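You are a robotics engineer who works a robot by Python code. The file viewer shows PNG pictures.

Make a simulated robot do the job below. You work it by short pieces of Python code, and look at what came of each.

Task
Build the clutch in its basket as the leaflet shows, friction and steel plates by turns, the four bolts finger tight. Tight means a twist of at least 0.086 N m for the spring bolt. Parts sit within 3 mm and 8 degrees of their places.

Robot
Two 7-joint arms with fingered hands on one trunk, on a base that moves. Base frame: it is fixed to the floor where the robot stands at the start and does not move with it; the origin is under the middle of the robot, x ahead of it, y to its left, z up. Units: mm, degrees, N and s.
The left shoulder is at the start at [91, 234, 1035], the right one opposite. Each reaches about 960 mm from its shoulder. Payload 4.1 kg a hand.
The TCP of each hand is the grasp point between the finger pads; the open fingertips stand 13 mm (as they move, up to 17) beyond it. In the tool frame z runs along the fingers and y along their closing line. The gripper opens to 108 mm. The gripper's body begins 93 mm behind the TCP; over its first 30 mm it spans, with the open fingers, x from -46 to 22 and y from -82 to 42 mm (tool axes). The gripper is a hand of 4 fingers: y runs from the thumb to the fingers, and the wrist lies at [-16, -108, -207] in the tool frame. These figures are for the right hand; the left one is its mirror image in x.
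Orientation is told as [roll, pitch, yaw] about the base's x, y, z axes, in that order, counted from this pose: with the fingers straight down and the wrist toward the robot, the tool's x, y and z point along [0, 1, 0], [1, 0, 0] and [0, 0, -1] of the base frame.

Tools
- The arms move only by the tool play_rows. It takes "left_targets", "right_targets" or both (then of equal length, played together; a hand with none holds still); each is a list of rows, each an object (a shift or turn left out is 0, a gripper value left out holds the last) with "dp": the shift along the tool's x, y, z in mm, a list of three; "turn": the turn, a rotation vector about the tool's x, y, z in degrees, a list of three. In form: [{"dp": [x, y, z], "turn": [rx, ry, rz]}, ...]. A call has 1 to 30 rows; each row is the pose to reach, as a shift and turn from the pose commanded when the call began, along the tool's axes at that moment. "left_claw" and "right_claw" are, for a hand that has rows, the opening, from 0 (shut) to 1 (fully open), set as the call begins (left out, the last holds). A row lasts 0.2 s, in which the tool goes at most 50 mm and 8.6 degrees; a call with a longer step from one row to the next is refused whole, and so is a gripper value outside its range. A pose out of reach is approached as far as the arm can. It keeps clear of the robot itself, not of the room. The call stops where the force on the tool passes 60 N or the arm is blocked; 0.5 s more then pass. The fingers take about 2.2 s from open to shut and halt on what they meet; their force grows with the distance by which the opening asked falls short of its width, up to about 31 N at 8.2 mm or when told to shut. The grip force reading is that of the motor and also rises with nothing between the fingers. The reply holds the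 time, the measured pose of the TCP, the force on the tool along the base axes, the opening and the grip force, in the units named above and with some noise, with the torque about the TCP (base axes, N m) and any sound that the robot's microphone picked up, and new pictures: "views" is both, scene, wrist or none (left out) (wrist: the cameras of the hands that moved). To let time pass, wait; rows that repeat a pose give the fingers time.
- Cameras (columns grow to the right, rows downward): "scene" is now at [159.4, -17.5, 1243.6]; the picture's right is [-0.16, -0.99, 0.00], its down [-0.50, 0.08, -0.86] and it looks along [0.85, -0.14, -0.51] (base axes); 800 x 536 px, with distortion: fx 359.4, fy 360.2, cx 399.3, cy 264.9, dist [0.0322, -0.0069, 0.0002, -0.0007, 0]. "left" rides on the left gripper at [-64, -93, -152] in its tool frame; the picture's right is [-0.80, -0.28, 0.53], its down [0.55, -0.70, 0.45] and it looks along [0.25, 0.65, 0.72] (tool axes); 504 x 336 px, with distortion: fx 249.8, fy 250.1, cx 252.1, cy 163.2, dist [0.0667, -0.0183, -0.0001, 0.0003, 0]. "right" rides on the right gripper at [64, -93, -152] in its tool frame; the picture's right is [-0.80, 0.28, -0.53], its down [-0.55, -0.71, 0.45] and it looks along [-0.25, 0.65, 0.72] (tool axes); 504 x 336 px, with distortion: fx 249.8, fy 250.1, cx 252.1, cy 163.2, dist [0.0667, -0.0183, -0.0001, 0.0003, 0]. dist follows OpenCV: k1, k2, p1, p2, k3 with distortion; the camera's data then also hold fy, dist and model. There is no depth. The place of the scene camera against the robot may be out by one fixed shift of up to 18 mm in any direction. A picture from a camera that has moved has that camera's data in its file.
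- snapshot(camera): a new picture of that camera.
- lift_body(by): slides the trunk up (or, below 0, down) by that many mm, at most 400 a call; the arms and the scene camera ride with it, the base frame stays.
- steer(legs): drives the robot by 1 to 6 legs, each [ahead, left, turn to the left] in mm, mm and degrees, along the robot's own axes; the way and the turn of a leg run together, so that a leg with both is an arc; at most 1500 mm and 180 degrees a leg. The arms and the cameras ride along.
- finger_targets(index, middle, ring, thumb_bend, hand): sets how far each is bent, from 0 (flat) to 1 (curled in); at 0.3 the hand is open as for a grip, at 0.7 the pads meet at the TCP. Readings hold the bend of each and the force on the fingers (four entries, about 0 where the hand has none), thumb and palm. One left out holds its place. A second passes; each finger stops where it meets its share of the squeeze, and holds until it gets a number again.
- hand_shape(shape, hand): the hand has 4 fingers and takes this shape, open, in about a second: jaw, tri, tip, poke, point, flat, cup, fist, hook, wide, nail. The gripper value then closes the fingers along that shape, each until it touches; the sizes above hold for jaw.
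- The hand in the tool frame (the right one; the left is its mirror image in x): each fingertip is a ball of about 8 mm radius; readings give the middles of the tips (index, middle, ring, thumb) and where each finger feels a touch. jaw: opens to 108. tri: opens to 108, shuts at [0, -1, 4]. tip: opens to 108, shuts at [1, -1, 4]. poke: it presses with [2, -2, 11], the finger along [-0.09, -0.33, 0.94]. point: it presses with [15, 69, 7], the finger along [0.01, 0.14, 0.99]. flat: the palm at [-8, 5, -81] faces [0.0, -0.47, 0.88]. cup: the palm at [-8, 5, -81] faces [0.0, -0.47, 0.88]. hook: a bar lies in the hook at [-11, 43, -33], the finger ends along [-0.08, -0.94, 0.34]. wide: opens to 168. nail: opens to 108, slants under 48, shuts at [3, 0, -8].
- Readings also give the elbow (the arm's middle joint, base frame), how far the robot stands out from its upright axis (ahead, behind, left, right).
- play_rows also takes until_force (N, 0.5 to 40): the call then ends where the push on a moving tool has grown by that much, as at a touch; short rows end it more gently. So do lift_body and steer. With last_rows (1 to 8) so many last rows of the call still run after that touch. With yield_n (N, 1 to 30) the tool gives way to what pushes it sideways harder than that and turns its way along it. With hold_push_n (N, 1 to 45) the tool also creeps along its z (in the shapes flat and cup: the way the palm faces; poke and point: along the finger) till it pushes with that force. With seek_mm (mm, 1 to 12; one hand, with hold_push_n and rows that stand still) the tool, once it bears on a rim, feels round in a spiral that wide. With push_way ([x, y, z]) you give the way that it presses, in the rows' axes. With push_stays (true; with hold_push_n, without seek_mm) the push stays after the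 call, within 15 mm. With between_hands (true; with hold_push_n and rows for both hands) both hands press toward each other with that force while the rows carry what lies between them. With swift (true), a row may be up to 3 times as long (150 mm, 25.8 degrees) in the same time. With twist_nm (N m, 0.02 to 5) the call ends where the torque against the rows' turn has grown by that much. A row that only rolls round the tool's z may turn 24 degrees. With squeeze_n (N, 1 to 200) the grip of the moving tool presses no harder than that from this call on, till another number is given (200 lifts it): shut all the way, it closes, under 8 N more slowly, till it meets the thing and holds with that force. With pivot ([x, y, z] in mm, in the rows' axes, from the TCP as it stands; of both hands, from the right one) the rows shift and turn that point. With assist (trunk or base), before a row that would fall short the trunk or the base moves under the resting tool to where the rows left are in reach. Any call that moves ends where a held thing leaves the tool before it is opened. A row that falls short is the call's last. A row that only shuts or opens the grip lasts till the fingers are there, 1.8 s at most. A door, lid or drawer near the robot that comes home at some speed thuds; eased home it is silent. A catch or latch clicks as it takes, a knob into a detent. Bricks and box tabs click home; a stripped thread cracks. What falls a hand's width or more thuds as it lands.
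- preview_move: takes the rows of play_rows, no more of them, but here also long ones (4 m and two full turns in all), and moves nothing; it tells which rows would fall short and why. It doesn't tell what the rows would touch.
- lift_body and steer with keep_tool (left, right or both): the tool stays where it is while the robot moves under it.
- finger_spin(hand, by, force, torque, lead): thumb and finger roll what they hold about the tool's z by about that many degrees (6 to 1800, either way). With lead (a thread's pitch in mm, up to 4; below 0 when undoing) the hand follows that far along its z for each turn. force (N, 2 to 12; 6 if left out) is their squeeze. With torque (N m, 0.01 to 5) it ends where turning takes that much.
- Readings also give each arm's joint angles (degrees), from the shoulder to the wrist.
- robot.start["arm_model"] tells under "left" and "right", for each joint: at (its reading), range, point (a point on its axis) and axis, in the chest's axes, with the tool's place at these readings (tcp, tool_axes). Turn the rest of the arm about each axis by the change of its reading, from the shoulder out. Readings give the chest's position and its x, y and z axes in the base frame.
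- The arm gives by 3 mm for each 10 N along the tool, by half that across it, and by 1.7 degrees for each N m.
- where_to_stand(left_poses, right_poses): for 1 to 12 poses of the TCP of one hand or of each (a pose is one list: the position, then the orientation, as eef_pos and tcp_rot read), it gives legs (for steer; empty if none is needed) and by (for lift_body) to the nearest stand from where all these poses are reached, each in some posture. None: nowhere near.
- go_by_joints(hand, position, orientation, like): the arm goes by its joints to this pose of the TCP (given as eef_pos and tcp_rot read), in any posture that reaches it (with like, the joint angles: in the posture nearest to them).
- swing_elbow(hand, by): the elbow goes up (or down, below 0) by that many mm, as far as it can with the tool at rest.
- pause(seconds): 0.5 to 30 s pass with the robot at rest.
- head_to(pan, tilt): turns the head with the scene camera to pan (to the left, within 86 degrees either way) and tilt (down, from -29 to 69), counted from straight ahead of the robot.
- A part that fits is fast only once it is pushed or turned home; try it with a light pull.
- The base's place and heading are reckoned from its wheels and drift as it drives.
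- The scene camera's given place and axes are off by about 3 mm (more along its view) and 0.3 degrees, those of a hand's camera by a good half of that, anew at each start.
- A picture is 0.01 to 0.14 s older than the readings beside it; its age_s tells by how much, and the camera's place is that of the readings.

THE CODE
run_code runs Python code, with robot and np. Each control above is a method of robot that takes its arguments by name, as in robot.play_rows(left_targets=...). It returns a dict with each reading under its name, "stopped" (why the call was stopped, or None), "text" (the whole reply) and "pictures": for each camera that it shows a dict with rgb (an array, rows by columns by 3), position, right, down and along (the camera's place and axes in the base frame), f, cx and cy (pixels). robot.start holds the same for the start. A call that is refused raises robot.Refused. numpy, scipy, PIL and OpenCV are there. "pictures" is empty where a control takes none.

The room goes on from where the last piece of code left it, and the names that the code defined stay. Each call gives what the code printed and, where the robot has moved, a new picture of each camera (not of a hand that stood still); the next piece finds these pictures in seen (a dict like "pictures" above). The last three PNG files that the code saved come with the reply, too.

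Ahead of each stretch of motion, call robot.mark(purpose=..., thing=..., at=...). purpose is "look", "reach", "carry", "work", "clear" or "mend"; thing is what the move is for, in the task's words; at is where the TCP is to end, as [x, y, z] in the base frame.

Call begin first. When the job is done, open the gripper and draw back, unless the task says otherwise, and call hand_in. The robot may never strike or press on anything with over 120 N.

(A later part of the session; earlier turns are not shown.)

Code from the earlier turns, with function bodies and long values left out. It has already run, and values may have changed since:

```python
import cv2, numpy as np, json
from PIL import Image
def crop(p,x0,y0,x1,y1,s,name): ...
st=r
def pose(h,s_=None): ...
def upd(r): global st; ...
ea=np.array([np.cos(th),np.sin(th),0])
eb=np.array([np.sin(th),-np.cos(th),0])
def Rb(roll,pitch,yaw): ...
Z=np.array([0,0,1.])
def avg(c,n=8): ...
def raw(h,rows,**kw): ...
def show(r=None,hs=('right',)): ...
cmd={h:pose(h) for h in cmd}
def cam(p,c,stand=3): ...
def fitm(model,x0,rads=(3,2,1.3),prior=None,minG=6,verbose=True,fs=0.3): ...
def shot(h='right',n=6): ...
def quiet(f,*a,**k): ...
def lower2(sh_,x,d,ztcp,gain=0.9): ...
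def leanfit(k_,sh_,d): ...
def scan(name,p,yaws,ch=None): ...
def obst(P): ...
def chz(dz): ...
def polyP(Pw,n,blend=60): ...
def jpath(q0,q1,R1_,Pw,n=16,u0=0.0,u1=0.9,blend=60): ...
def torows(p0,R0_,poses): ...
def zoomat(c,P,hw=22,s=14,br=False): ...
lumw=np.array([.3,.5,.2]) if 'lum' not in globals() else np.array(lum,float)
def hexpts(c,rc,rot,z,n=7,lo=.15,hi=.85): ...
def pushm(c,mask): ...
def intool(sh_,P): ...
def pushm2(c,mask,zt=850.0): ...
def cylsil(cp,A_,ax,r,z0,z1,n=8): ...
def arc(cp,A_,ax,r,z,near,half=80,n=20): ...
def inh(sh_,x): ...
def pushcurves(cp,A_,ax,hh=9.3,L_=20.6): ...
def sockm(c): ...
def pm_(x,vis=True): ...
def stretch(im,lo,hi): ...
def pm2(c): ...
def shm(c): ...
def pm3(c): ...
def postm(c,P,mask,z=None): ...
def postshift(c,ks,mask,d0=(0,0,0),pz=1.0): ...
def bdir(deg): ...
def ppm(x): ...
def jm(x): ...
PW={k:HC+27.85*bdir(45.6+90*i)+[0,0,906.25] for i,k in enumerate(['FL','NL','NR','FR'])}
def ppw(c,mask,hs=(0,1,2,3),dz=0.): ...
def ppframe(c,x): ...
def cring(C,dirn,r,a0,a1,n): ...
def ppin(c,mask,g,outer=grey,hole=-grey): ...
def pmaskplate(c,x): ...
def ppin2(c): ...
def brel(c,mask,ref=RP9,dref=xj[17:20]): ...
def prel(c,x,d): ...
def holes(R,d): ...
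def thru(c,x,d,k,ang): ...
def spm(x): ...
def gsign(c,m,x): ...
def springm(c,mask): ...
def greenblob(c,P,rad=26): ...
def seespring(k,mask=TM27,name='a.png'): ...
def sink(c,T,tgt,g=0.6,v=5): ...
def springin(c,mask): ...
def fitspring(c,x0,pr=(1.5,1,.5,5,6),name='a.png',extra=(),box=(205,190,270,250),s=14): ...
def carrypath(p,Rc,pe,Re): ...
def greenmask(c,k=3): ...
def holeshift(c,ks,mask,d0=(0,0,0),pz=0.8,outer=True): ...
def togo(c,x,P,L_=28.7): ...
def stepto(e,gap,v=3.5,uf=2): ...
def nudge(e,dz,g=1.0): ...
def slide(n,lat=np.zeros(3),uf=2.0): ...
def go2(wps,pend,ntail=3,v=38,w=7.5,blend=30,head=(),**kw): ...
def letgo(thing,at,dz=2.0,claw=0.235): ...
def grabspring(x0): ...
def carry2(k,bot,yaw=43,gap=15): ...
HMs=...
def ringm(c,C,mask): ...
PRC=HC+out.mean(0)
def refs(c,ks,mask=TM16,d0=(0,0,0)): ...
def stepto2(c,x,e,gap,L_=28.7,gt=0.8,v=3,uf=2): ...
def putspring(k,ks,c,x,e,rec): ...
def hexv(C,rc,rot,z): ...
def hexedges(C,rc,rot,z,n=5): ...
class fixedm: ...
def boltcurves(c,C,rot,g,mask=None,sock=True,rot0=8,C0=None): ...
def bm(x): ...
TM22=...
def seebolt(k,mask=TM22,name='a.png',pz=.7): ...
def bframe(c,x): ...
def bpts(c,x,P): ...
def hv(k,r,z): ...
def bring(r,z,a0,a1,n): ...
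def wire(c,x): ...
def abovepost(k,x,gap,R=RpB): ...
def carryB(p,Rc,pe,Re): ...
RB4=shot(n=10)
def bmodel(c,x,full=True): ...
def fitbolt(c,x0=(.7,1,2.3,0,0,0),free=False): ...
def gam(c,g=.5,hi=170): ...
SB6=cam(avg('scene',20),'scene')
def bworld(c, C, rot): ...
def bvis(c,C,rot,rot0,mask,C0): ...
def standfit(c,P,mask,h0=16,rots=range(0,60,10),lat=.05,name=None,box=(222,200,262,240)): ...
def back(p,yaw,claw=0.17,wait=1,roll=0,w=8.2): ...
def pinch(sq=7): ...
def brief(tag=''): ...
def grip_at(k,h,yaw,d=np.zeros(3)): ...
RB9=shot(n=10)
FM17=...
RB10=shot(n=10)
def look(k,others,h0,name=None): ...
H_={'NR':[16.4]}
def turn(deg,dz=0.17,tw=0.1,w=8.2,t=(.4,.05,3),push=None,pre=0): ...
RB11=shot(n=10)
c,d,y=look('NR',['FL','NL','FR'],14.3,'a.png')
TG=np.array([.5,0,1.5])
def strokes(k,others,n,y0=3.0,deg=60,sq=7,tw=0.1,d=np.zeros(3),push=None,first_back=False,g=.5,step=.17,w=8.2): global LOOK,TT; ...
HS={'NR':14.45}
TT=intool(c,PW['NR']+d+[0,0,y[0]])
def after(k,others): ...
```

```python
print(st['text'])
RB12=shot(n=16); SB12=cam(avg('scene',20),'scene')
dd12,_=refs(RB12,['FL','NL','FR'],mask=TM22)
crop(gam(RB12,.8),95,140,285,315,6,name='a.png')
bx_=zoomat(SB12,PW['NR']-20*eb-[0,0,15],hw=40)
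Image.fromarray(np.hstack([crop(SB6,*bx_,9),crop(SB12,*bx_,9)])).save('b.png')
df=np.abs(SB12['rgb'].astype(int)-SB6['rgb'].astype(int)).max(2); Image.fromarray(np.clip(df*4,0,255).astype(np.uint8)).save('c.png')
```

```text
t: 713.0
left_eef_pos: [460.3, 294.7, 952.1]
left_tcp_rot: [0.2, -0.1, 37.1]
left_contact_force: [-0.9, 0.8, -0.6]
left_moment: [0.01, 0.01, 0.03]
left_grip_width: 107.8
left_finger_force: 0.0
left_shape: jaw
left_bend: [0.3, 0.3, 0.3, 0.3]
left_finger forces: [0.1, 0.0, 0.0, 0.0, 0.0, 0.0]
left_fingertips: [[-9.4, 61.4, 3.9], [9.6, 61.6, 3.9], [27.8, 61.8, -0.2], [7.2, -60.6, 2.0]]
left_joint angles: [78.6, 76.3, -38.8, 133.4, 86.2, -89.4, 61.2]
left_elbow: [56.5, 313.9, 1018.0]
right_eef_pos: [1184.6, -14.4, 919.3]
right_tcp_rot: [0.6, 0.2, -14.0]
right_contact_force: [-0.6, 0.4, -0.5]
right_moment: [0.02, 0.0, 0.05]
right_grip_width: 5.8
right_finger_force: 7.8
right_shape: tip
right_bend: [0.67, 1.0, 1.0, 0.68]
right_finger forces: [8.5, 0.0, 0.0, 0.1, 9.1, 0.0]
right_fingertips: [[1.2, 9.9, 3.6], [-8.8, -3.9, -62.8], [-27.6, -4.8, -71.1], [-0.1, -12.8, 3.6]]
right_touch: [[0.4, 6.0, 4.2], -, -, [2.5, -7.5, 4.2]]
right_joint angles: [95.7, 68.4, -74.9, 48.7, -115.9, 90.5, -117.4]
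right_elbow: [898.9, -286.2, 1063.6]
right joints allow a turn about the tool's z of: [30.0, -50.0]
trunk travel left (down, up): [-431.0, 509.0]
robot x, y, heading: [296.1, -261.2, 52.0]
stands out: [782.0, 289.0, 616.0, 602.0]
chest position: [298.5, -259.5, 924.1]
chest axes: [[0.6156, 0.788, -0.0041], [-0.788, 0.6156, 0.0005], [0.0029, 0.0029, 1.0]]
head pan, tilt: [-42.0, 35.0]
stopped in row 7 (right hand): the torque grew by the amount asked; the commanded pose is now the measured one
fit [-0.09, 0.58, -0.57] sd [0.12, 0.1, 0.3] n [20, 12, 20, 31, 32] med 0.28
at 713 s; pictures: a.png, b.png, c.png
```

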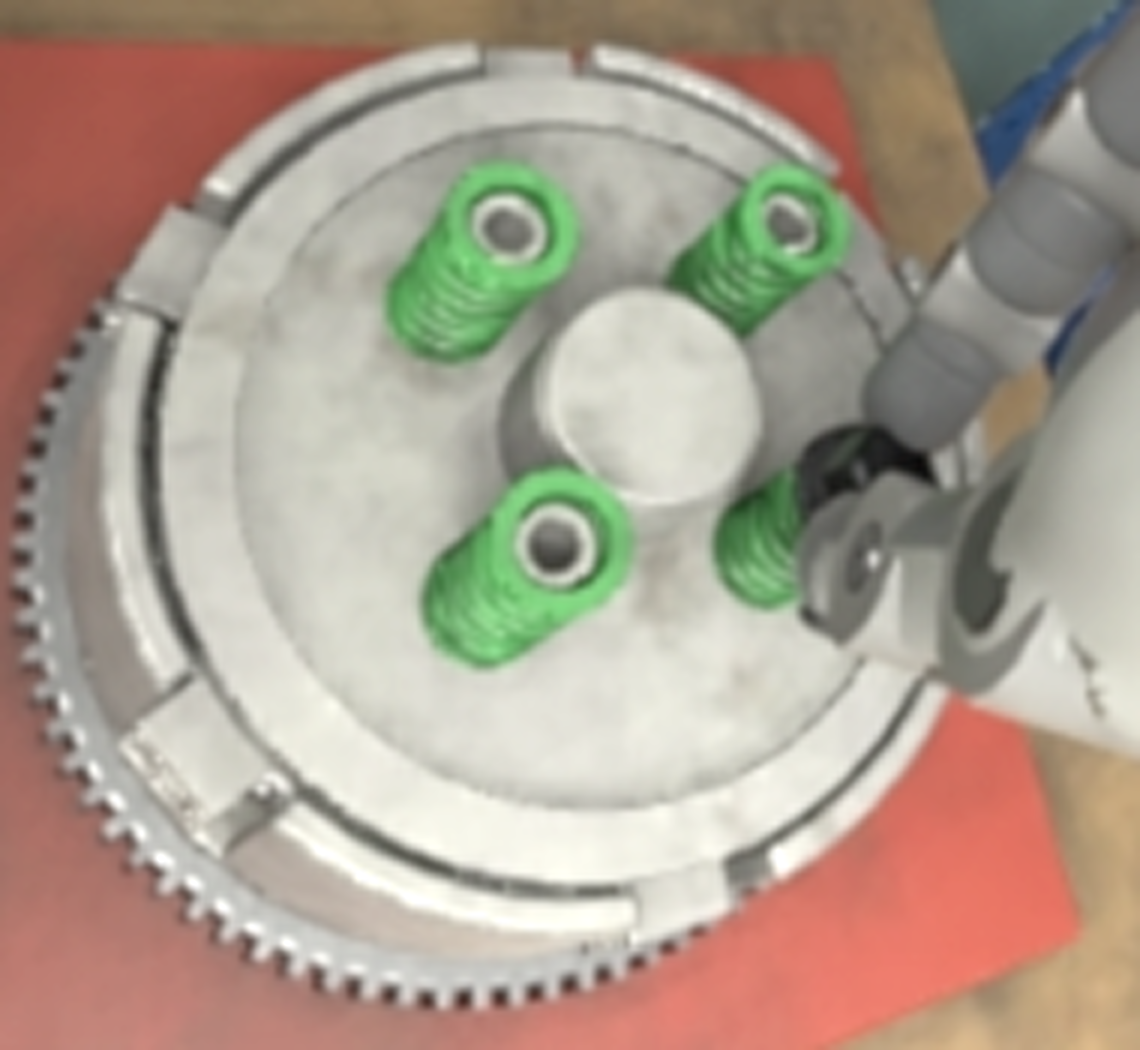

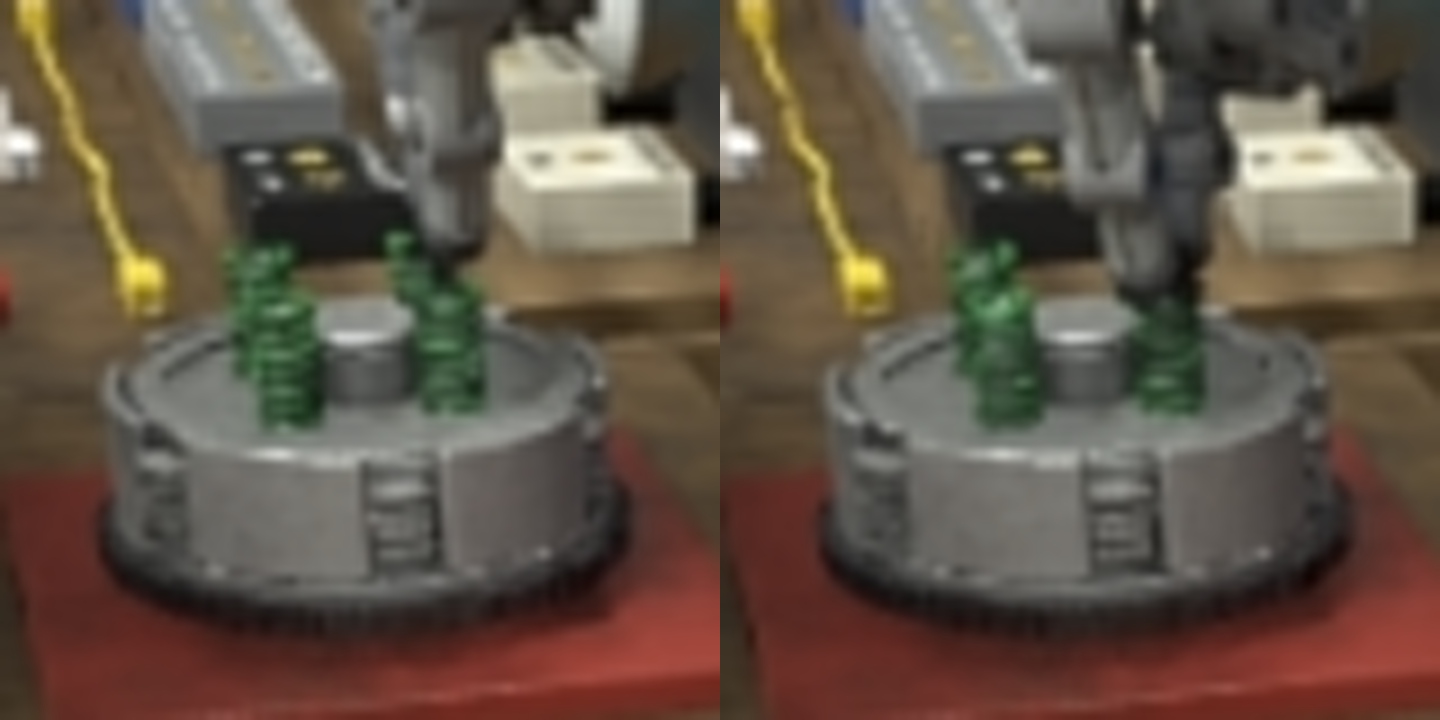

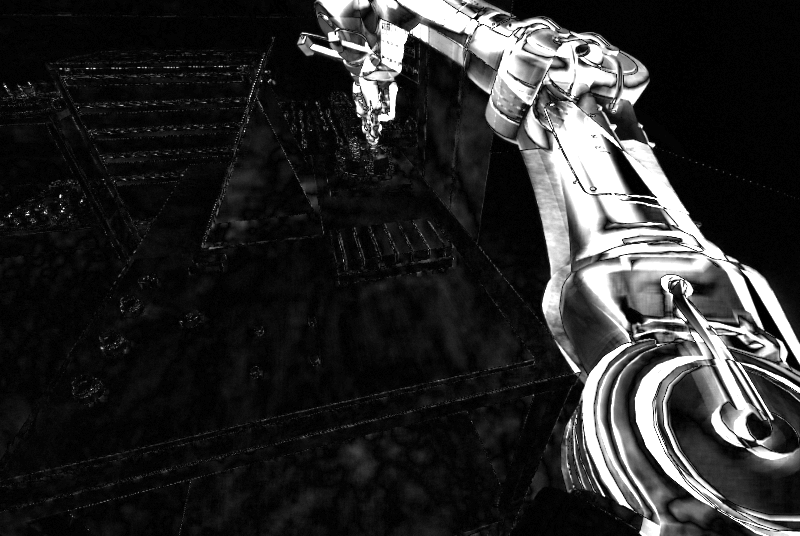

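```python
def PWr(k,ang):
    v=(PW[k]-HCW)*[1,1,0]; Q=Rot.from_rotvec(Z*np.radians(ang)).as_matrix(); return PW[k]-v+Q@v
HCW=np.mean([PW[k] for k in PW],0)
def refs2(c,ks,mask=TM22,y0=(0,0,0,0,0,0,0),verbose=True):
    gm=greenmask(c)|HMs|mask
    def m(y): return [(c,circ(PWr(k,y[3])+y[:3],3.0,24),-lumw,mask) for k in ks]+[(c,q[1][::2],q[2],q[3]) for q in ringm(c,PRC+y[:3]+y[4]*ea+y[5]*eb+y[6]*Z,gm)]
    return fitm(m,y0,rads=(3,2,1.3,1.0),minG=2.5,prior=[4,4,1.0,4,.8,.8,.6],verbose=verbose),m
for c_ in (RB4,RB9,RB10,RB11,RB12): y,m=refs2(c_,['FL','NL','FR'])
overlay(gam(RB12,.8),[q[1] for q in m(y)],box=(95,140,285,315),s=6,name='a.png');
Image.fromarray(np.hstack([crop(gam(RB11,.8),80,145,270,325,4),crop(gam(RB12,.8),90,138,280,318,4)])).save('b.png')
```

```text
fit [-0.39, -0.25, -0.79, -0.6, 0.03, -0.07, -0.0] sd [0.29, 0.1, 0.48, 0.23, 0.27, 0.17, 0.46] n [24, 24, 24, 30, 33] med 0.1
fit [0.27, 1.09, -0.55, -0.73, 0.07, -0.05, -0.13] sd [0.3, 0.11, 0.45, 0.24, 0.28, 0.17, 0.44] n [24, 24, 24, 28, 31] med 0.11
fit [0.22, 1.72, -0.33, -1.24, -0.25, 0.36, 0.04] sd [0.14, 0.17, 0.4, 0.2, 0.13, 0.21, 0.41] n [24, 24, 24, 34, 35] med 0.1
fit [-0.03, 1.13, 0.09, -0.84, -0.35, 0.19, -0.0] sd [0.14, 0.16, 0.38, 0.17, 0.13, 0.2, 0.4] n [24, 24, 24, 33, 35] med 0.1
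fit [-0.13, 0.82, -0.52, -2.3, -0.04, 0.25, -0.16] sd [0.21, 0.14, 0.41, 0.2, 0.18, 0.21, 0.42] n [24, 24, 24, 31, 32] med 0.11
at 713 s; pictures: a.png, b.png
```

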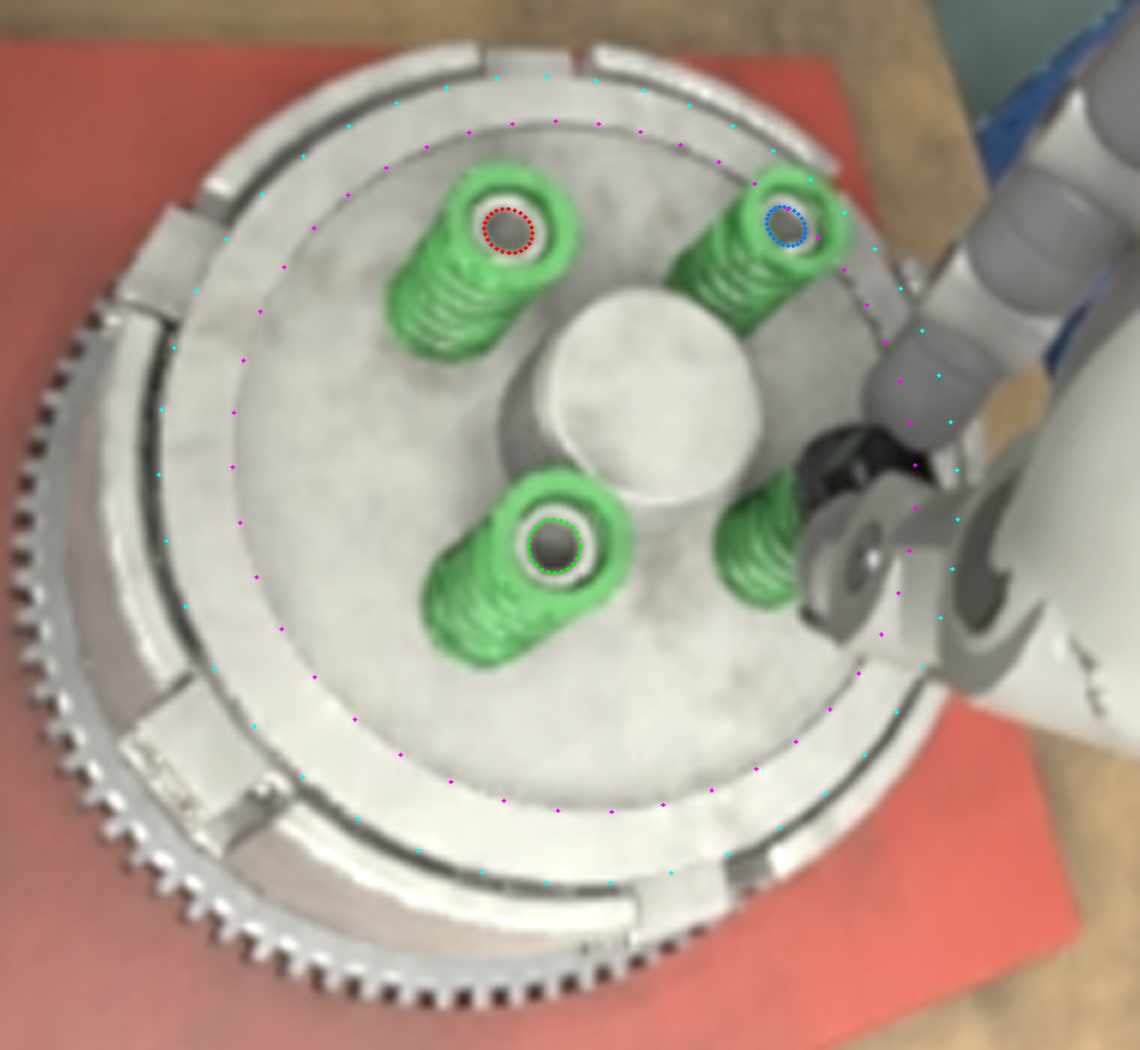

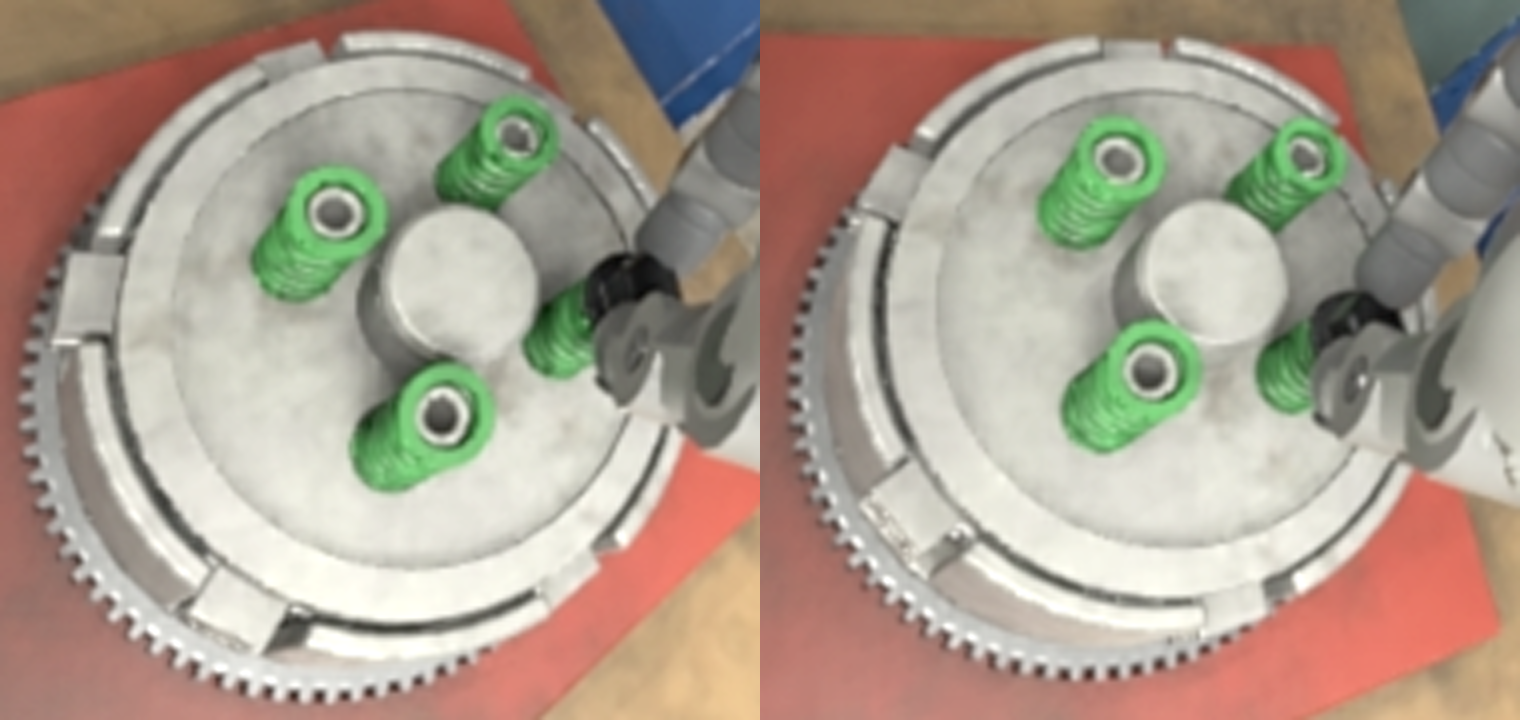

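```python
r=robot.snapshot(camera='right'); print([k for k in r.keys()]); print(r['text'][:600])
```

```text
['stopped', 'text', 'taken', 'pictures']
taken
at 713 s; pictures: none, as the robot has not moved
```

```python
def mz(n=3):
    v=[st['right_moment'][2]]
    for i in range(n): upd(robot.pause(seconds=0.5)); v.append(st['right_moment'][2])
    print('Mz',v,round(float(np.mean(v)),3)); return float(np.mean(v))
cmd['right']=(RB12['tp'].copy(),RB12['tR'].copy())
raw('right',[{'dp':[0,0,0]}]*2,right_claw=0.0,squeeze_n=18); brief('firm'); mz(2); show()
RB13=shot(n=10); Image.fromarray(np.hstack([crop(gam(RB12,.5),215,190,275,260,10),crop(gam(RB13,.5),215,190,275,260,10)])).save('a.png')
```

```text
firm t 713.8 [587.1 421.4 919.3] yaw -38.0 F [-0.9, 0.2, 0.4] [-1.4, -0.15, 0.19] M [-0.04, -0.03, 0.12] w 4.6 ff 13.7 14.6 touch [[-0.5, 6.4, 4.1], [2.2, -6.6, 4.5]]  []
Mz [0.12, 0.06, 0.1] 0.093
t 714.8 stopped None base [296.1, -261.2, 52.0] chest z 924.1
  right [1184.5, -14.3, 919.2] [0.6, 0.1, -13.9] ab [587.3 421.5 919.2] F [-0.5, 0.1, -0.9] Fm [-0.38, 0.29, -0.08] M [0.0, -0.02, 0.1] w 4.6 17.7 ff [18.3, 0.0, 0.0, 0.0, 18.6, 0.1]
    tips [[1.3, 10.2, 4.0], [-8.8, -2.2, -63.6], [-27.6, -4.8, -71.1], [-0.1, -11.5, 3.7]] touch [[0.1, 5.4, 4.0], None, None, [1.8, -6.8, 4.4]] q [95.7, 68.4, -74.9, 48.8, -115.9, 90.5, -117.3] el [ 215.8  553.8 1063.6]
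at 715 s; pictures: scene, a.png
```

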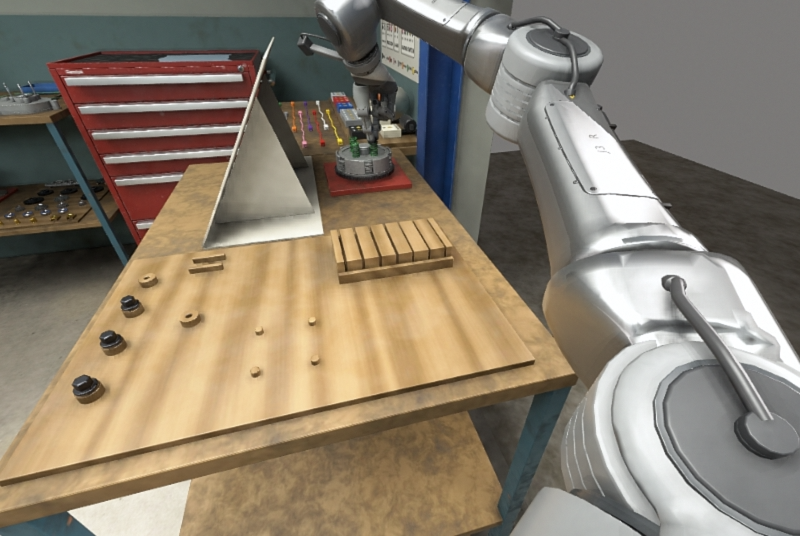

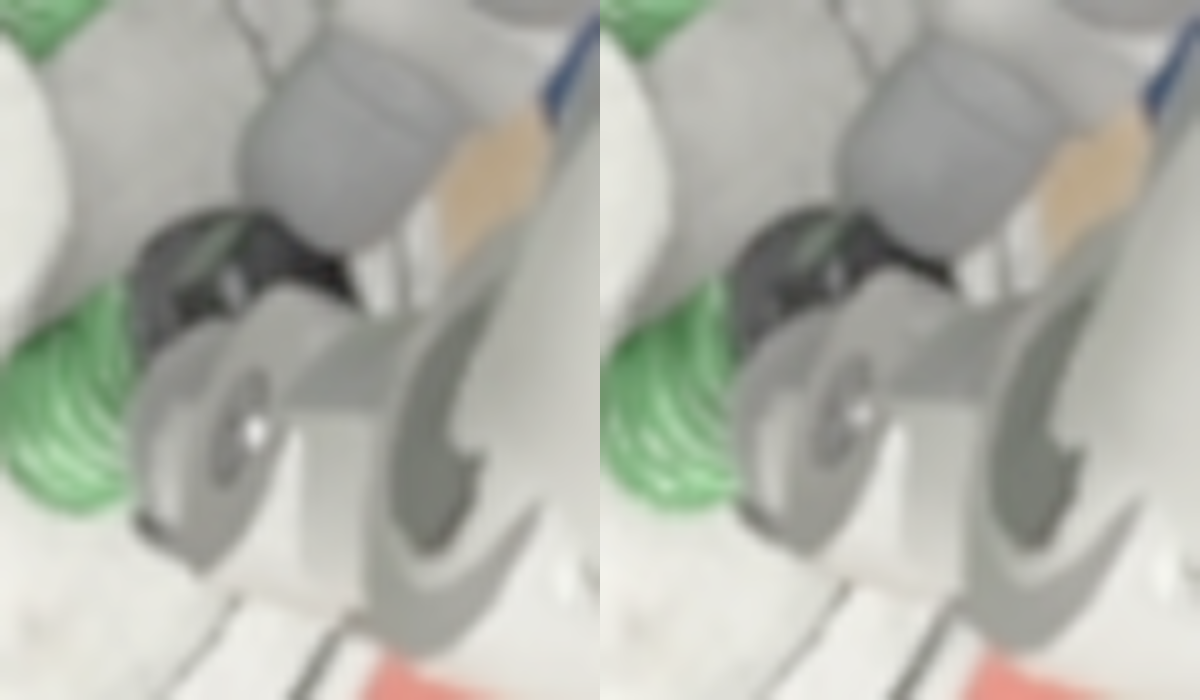

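```python
turn(16,dz=0,tw=0.05,w=2.0,t=(.7,-.6,3)); brief('twist'); mz(3); show()
RB14=shot(n=10); Image.fromarray(np.hstack([crop(gam(RB13,.5),215,190,275,260,10),crop(gam(RB14,.5),215,190,275,260,10)])).save('a.png'); y,m=refs2(RB14,['FL','NL','FR'])
```

```text
twist t 718.3 [586.5 419.1 920.1] yaw -53.8 F [-0.3, -0.5, -0.3] None M [-0.02, 0.02, 0.15] w 6.0 ff 16.5 16.8 touch [[-0.2, 5.3, 4.4], [1.7, -7.2, 3.1]]  []
Mz [0.15, 0.07, 0.09, 0.08] 0.098
t 719.9 stopped None base [296.1, -261.2, 52.0] chest z 924.1
  right [1182.3, -12.4, 920.1] [0.7, 0.2, -29.9] ab [586.1 418.9 920.1] F [0.3, 0.0, 0.7] Fm [-0.28, -0.25, 0.57] M [0.01, -0.06, 0.08] w 4.9 18.2 ff [17.5, 0.0, 0.0, 0.1, 17.3, 0.0]
    tips [[1.4, 11.1, 4.4], [-8.8, -2.2, -63.6], [-27.8, -3.8, -71.2], [1.2, -11.9, 2.6]] touch [[0.8, 6.7, 5.2], None, None, [2.6, -6.2, 3.1]] q [97.8, 62.9, -77.2, 41.0, -119.3, 97.9, -106.5] el [ 222.1  514.  1066.6]
fit [-0.5, 1.22, -0.2, -2.93, -0.14, 0.32, -0.16] sd [0.16, 0.17, 0.4, 0.21, 0.14, 0.22, 0.41] n [24, 24, 24, 33, 34] med 0.11
at 720 s; pictures: scene, right, a.png
```

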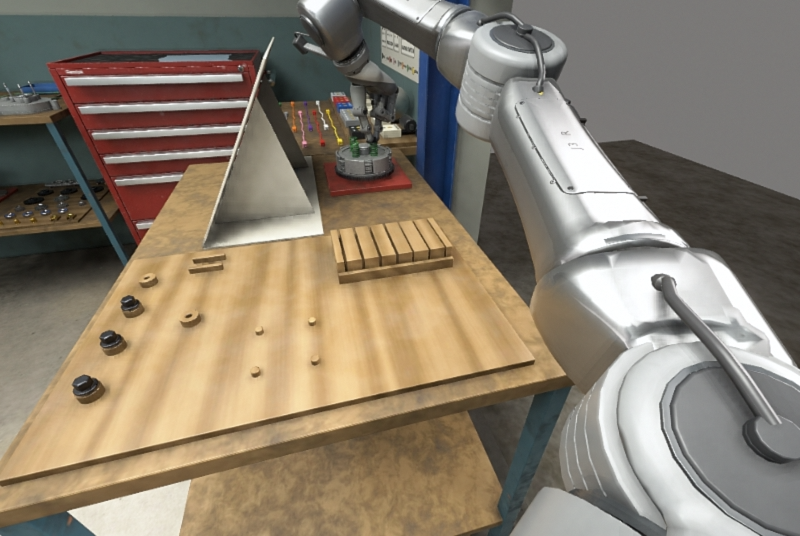

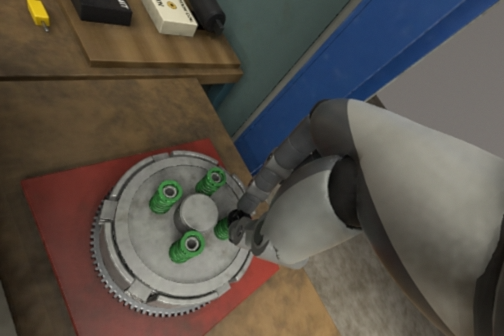

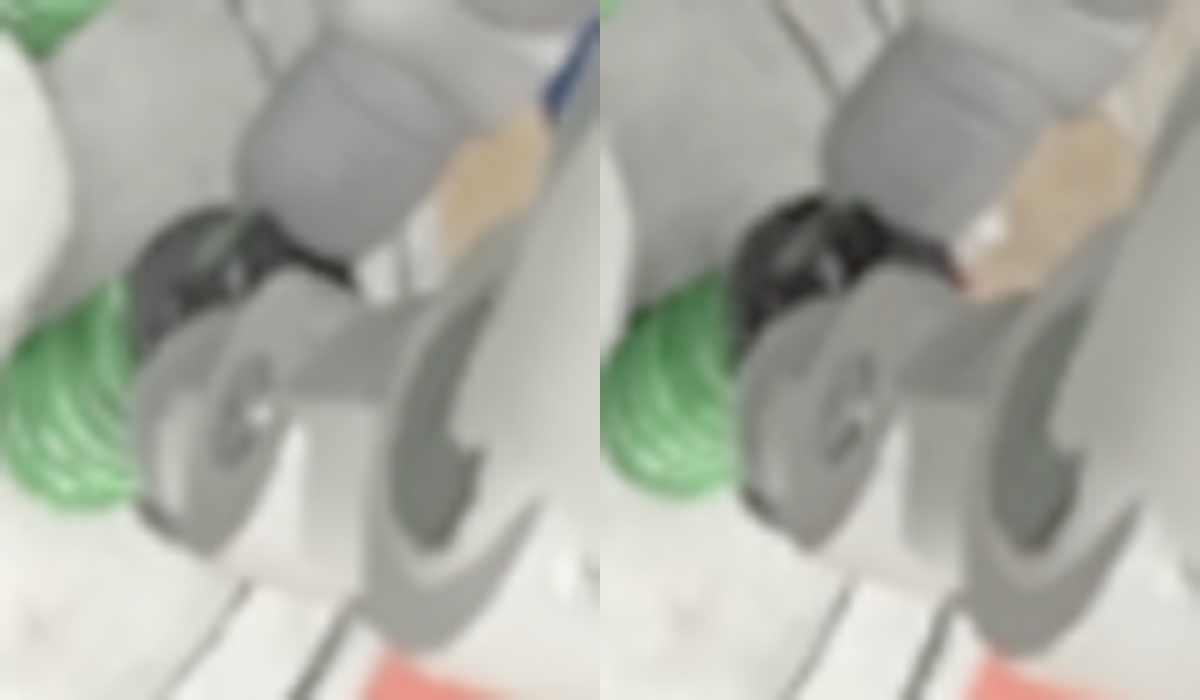

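```python
PW0={k:PW[k].copy() for k in PW}; HANG=0.0
def sethub(ang):
    global HANG
    new={k:PWr(k,ang) for k in PW}; PW.update(new); HANG+=ang
def look(k,others,h0,name=None):
    c=shot(n=8); yy,_=refs2(c,others,verbose=False); sethub(yy[3]); d=yy[:3]
    y,tx=quiet(standfit,c,PW[k]+d,FM17,h0=h0,rots=(5,20,35,50),name=name)
    print('dd',np.round(d,2),'hub',round(HANG,1),'h',round(y[0],2),'rot',round(y[1]%60,1),'top in tool',np.round(intool(c,PW[k]+d+[0,0,y[0]]),2)); return c,d,y
sethub(-2.6); HS['NR']=12.0
cmd['right']=(RB14['tp'].copy(),RB14['tR'].copy())
back(grip_at('NR',12-.6,3,-0.7*eb),3,wait=2); brief('back')
c,d,y=look('NR',['FL','NL','FR'],12,'a.png'); TT=intool(c,PW['NR']+d+[0,0,y[0]])
```

```text
back t 723.4 [589.  421.1 921.1] yaw 3.0 F [-0.2, -0.7, -1.7] None M [-0.01, 0.01, 0.04] w 19.9 ff 0.0 0.1 touch []  []
dd [ 0.1  1.  -0.2] hub -3.5 h 13.7 rot 58.4 top in tool [ 1.5 -1.8  0.8]
at 723 s; pictures: scene, right, a.png
```

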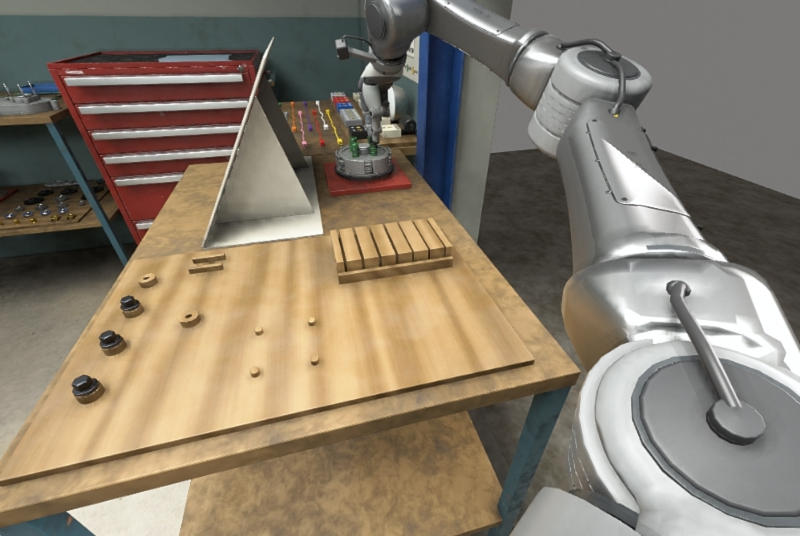

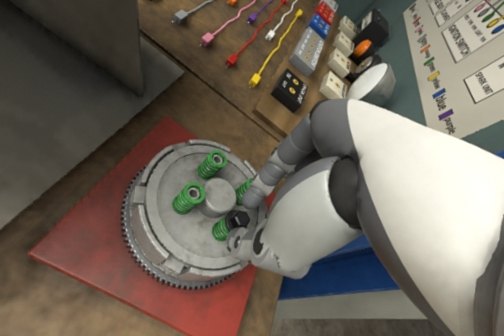

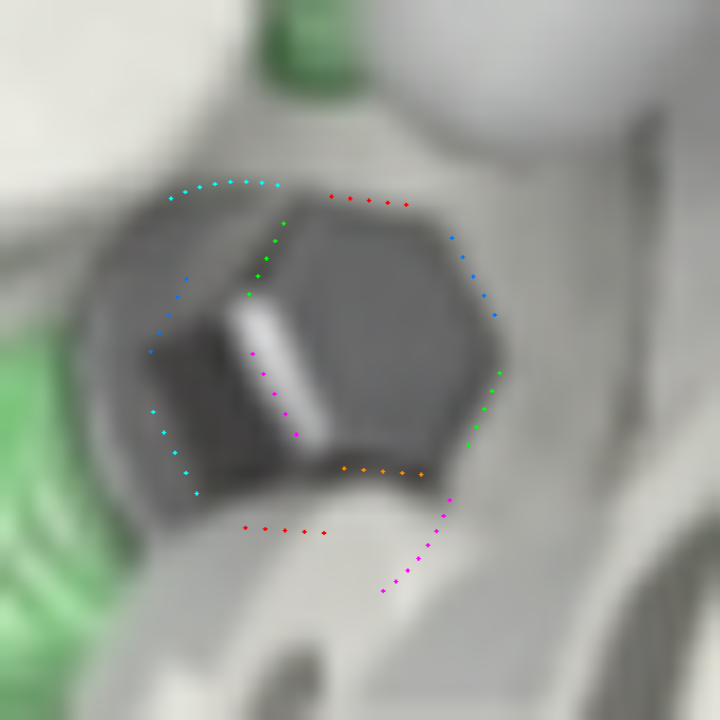

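```python
RB15=shot(n=16)
Image.fromarray(np.hstack([crop(gam(RB9,.9),115,135,275,295,4),crop(gam(RB15,.9),115,135,275,295,4)])).save('a.png')
SB15=cam(avg('scene',24),'scene'); bx_=zoomat(SB15,PW['NR']-20*eb-[0,0,25],hw=36)
Image.fromarray(np.hstack([crop(gam(SB6,.8),*bx_,10),crop(gam(SB15,.8),*bx_,10)])).save('b.png')
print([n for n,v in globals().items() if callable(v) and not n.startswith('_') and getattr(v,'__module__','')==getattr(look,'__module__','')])
```

```text
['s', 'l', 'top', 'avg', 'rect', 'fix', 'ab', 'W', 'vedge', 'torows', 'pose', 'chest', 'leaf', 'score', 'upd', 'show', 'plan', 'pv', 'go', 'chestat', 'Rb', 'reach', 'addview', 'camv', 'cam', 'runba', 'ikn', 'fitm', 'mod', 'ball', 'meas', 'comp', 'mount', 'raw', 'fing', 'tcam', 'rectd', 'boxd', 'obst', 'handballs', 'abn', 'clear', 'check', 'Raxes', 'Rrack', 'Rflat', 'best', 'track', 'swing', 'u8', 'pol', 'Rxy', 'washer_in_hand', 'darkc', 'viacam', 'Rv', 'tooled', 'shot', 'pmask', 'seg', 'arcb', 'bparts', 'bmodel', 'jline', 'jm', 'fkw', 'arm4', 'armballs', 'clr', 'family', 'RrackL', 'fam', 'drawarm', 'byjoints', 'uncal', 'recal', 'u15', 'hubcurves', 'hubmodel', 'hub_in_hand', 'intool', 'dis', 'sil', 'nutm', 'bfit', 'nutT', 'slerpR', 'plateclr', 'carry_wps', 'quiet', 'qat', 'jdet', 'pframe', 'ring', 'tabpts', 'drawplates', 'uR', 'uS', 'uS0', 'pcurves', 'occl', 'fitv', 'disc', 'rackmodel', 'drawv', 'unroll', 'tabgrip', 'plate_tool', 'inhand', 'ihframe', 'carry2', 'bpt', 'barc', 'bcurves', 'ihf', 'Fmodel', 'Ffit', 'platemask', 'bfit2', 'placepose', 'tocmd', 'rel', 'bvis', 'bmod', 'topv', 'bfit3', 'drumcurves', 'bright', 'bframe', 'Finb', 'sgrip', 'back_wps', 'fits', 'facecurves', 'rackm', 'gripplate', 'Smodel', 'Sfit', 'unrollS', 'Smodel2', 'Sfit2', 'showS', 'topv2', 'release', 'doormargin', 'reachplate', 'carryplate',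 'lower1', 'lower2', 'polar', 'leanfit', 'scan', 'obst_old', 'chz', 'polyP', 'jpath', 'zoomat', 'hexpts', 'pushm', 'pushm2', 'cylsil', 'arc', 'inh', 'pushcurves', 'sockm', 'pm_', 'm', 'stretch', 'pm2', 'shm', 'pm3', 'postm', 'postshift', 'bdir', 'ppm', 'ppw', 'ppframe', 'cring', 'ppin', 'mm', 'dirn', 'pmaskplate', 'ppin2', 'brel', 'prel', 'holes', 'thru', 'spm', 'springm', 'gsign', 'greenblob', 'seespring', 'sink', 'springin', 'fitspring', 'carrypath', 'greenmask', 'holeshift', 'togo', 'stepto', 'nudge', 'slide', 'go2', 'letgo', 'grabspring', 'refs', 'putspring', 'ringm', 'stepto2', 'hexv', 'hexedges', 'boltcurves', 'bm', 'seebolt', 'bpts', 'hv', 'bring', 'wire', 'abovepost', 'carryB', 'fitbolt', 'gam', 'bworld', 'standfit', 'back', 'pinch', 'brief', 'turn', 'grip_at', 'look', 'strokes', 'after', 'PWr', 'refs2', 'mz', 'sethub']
at 723 s; pictures: a.png, b.png
```

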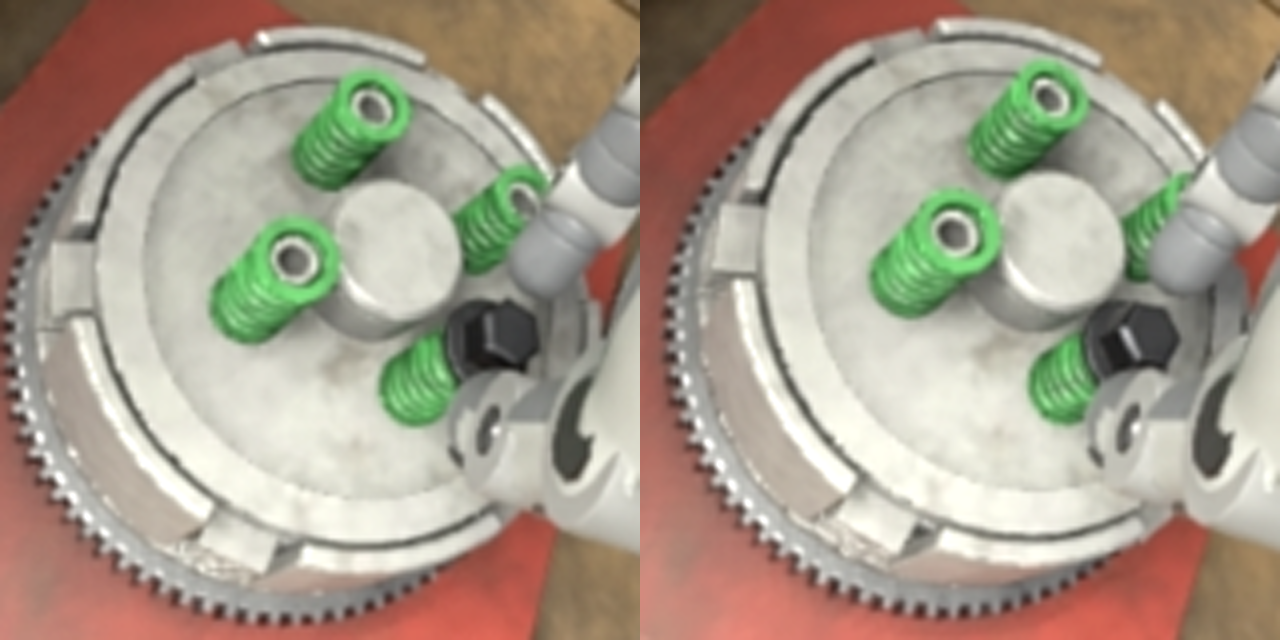

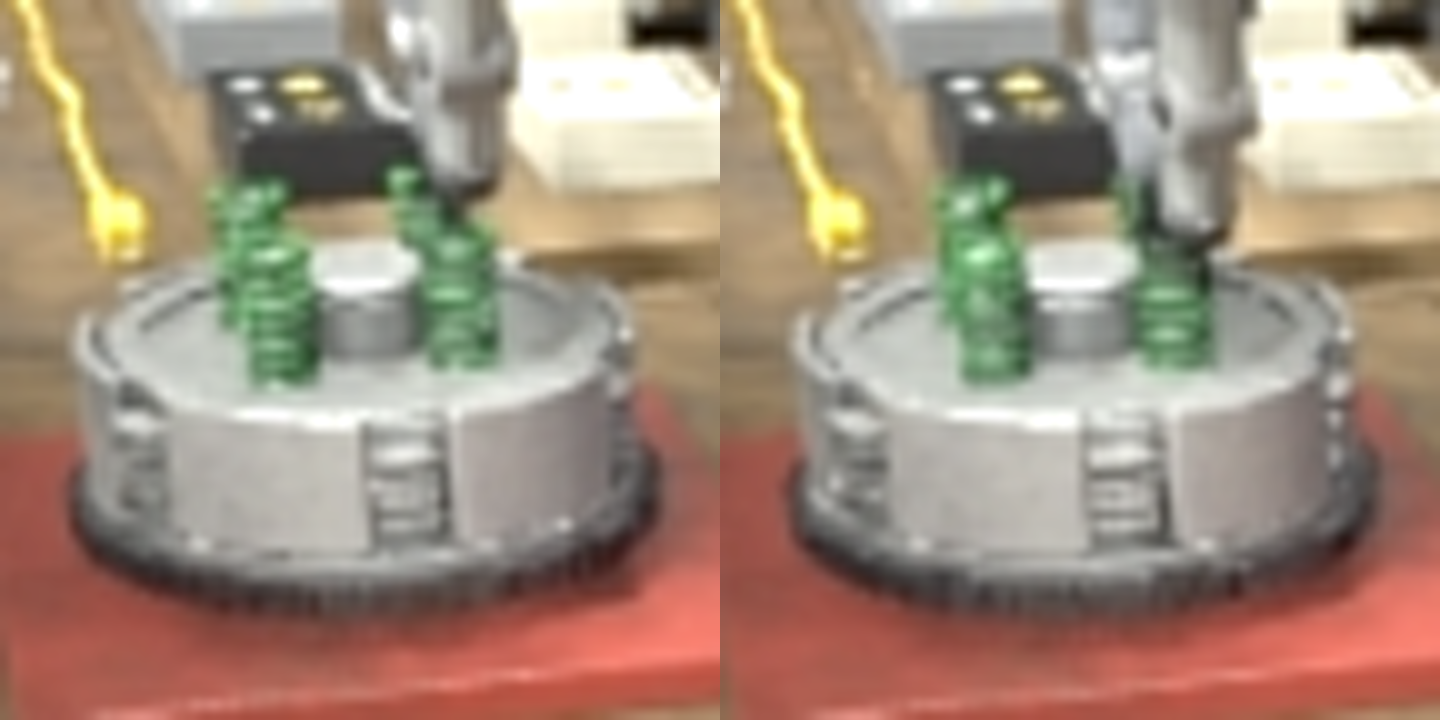

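```python
def turn(deg,dz=0.17,tw=0.1,w=8.2,t=(.4,.05,3),push=None,pre=0,sh=np.zeros(3)):
    p0,R0=cmd['right']; C=p0+R0@np.array(t)
    n=int(np.ceil(deg/w))+1; u=np.ones(n); u[0]=.5; u[-1]=.5; s=np.r_[np.zeros(pre),np.cumsum(u)/u.sum()]
    def at(f):
        Q=Rot.from_rotvec(-Z*np.radians(deg*f)).as_matrix(); return (C+Q@(p0-C)-Z*dz*f*(push is None)+sh*min(1,2.5*f),Q@R0)
    rows=[at(f) for f in s]
    kw={} if push is None else {'hold_push_n':push}
    if tw: kw['twist_nm']=tw
    r=upd(robot.play_rows(right_targets=torows(p0,R0,rows),**kw))
    pm,Rm=pose('right')
    cmd['right']=(pm,Rm) if r['stopped'] else rows[-1]
    if push is not None and not r['stopped']: cmd['right']=(np.r_[cmd['right'][0][:2],pm[2]-0.3*push],cmd['right'][1])
    return r
def ccw(k): v=np.cross(Z,(PW[k]-HCW)*[1,1,0]); return v*np.pi/180
HS['NR']=13.4
TT=intool(c,PW['NR']+d+[0,0,13.4]); p,Rc=cmd['right']; e=Rc@(TT-TG)*0.75
back(p+e,7,wait=0,w=3); c,d,y=look('NR',['FL','NL'],13.4)
raw('right',[{'dp':[0,0,0]}]*2,right_claw=0.0,squeeze_n=25); brief('firm'); mz(1)
crop(gam(shot(),.5),215,190,275,260,12,name='a.png');
```

```text
dd [ 0.3  0.3 -0.4] hub -3.1 h 13.45 rot 58.9 top in tool [0.6 0.6 1.2]
firm t 726.3 [585.9 416.9 923.1] yaw 6.9 F [-1.4, 3.3, 0.9] [-1.11, 1.62, 1.22] M [0.05, 0.0, 0.03] w 0.1 ff 0.1 0.0 touch [] stopped in row 2 (right hand): the held thing left the tool; the commanded pose is now the measured one []
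Mz [0.03, 0.0] 0.015
at 727 s; pictures: scene, right, a.png
```

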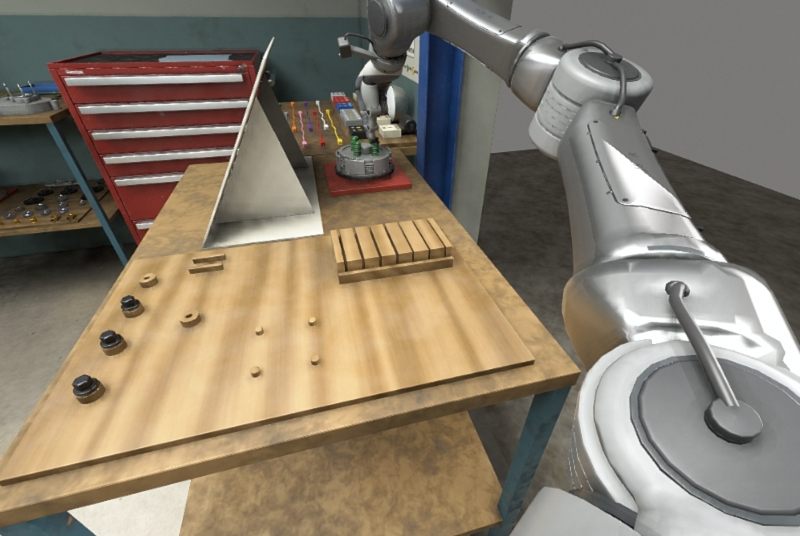

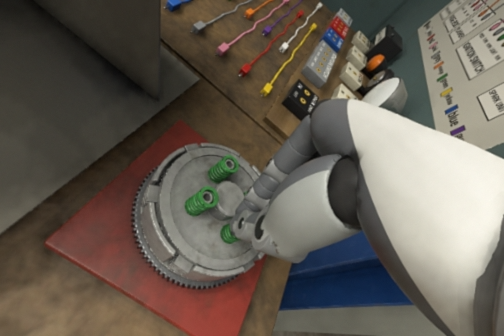

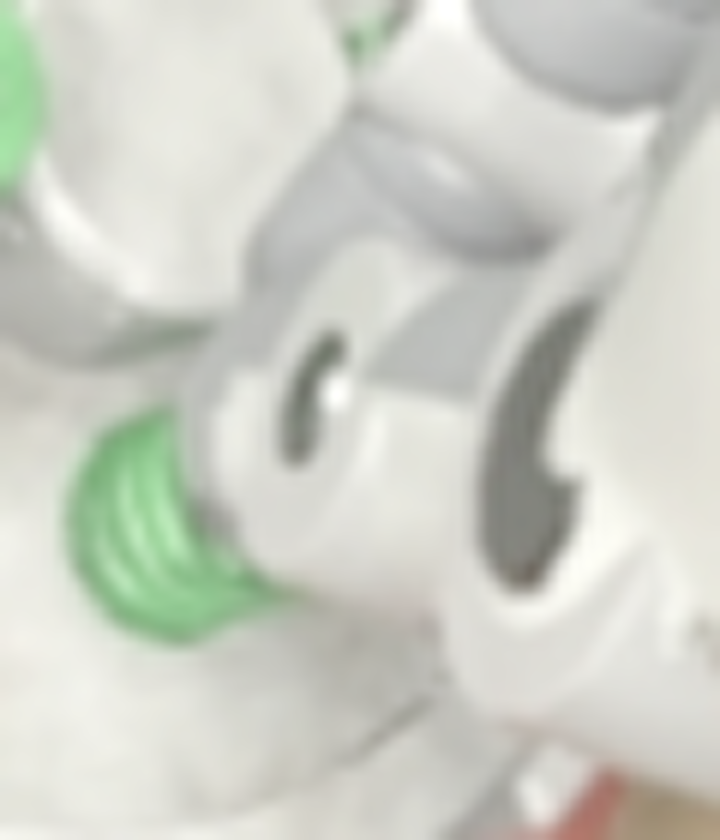

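```python
show()
RB16=shot(n=16)
for a0 in (-10,0,10,20):
    yy,m=refs2(RB16,['FL','NL'],y0=(0,0,0,a0,0,0,0))
crop(gam(RB16,.9),125,135,285,295,6,name='a.png')
SB16=cam(avg('scene',24),'scene')
Image.fromarray(np.hstack([crop(gam(SB15,.8),*bx_,10),crop(gam(SB16,.8),*bx_,10)])).save('b.png')
```

```text
t 726.9 stopped None base [296.1, -261.2, 52.0] chest z 924.1
  right [1181.0, -10.4, 923.1] [0.2, 0.1, 30.9] ab [585.7 416.5 923.1] F [-1.4, 3.5, 2.0] Fm [-1.7, 3.17, 0.36] M [0.01, 0.01, 0.0] w 0.1 8.9 ff [0.1, 0.0, 0.0, 0.0, 0.0, 0.0]
    tips [[1.9, 4.3, 3.9], [-8.9, -4.4, -60.1], [-27.2, -7.2, -68.1], [1.3, -6.7, 2.9]] touch None q [87.5, 76.4, -66.2, 52.9, -97.6, 72.5, -162.2] el [ 202.2  609.2 1040.4]
fit [0.43, 0.76, 0.75, -7.24, 0.33, 0.45, 0.48] sd [0.48, 0.25, 0.65, 0.62, 0.42, 0.35, 0.51] n [10, 14, 20, 22] med 0.4
fit [1.35, -0.44, -0.25, -2.8, 0.49, 0.66, 0.22] sd [0.51, 0.21, 0.68, 0.46, 0.39, 0.27, 0.54] n [24, 15, 20, 20] med 0.24
fit [1.08, 0.14, 0.98, 13.51, 0.04, 0.25, 0.4] sd [0.48, 0.26, 0.64, 0.61, 0.42, 0.31, 0.52] n [14, 10, 22, 22] med 0.45
fit [-0.39, -0.86, 0.48, 17.61, 1.72, -0.13, 0.78] sd [0.43, 0.23, 0.63, 0.48, 0.37, 0.29, 0.52] n [22, 19, 20, 21] med 0.36
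at 727 s; pictures: a.png, b.png
```

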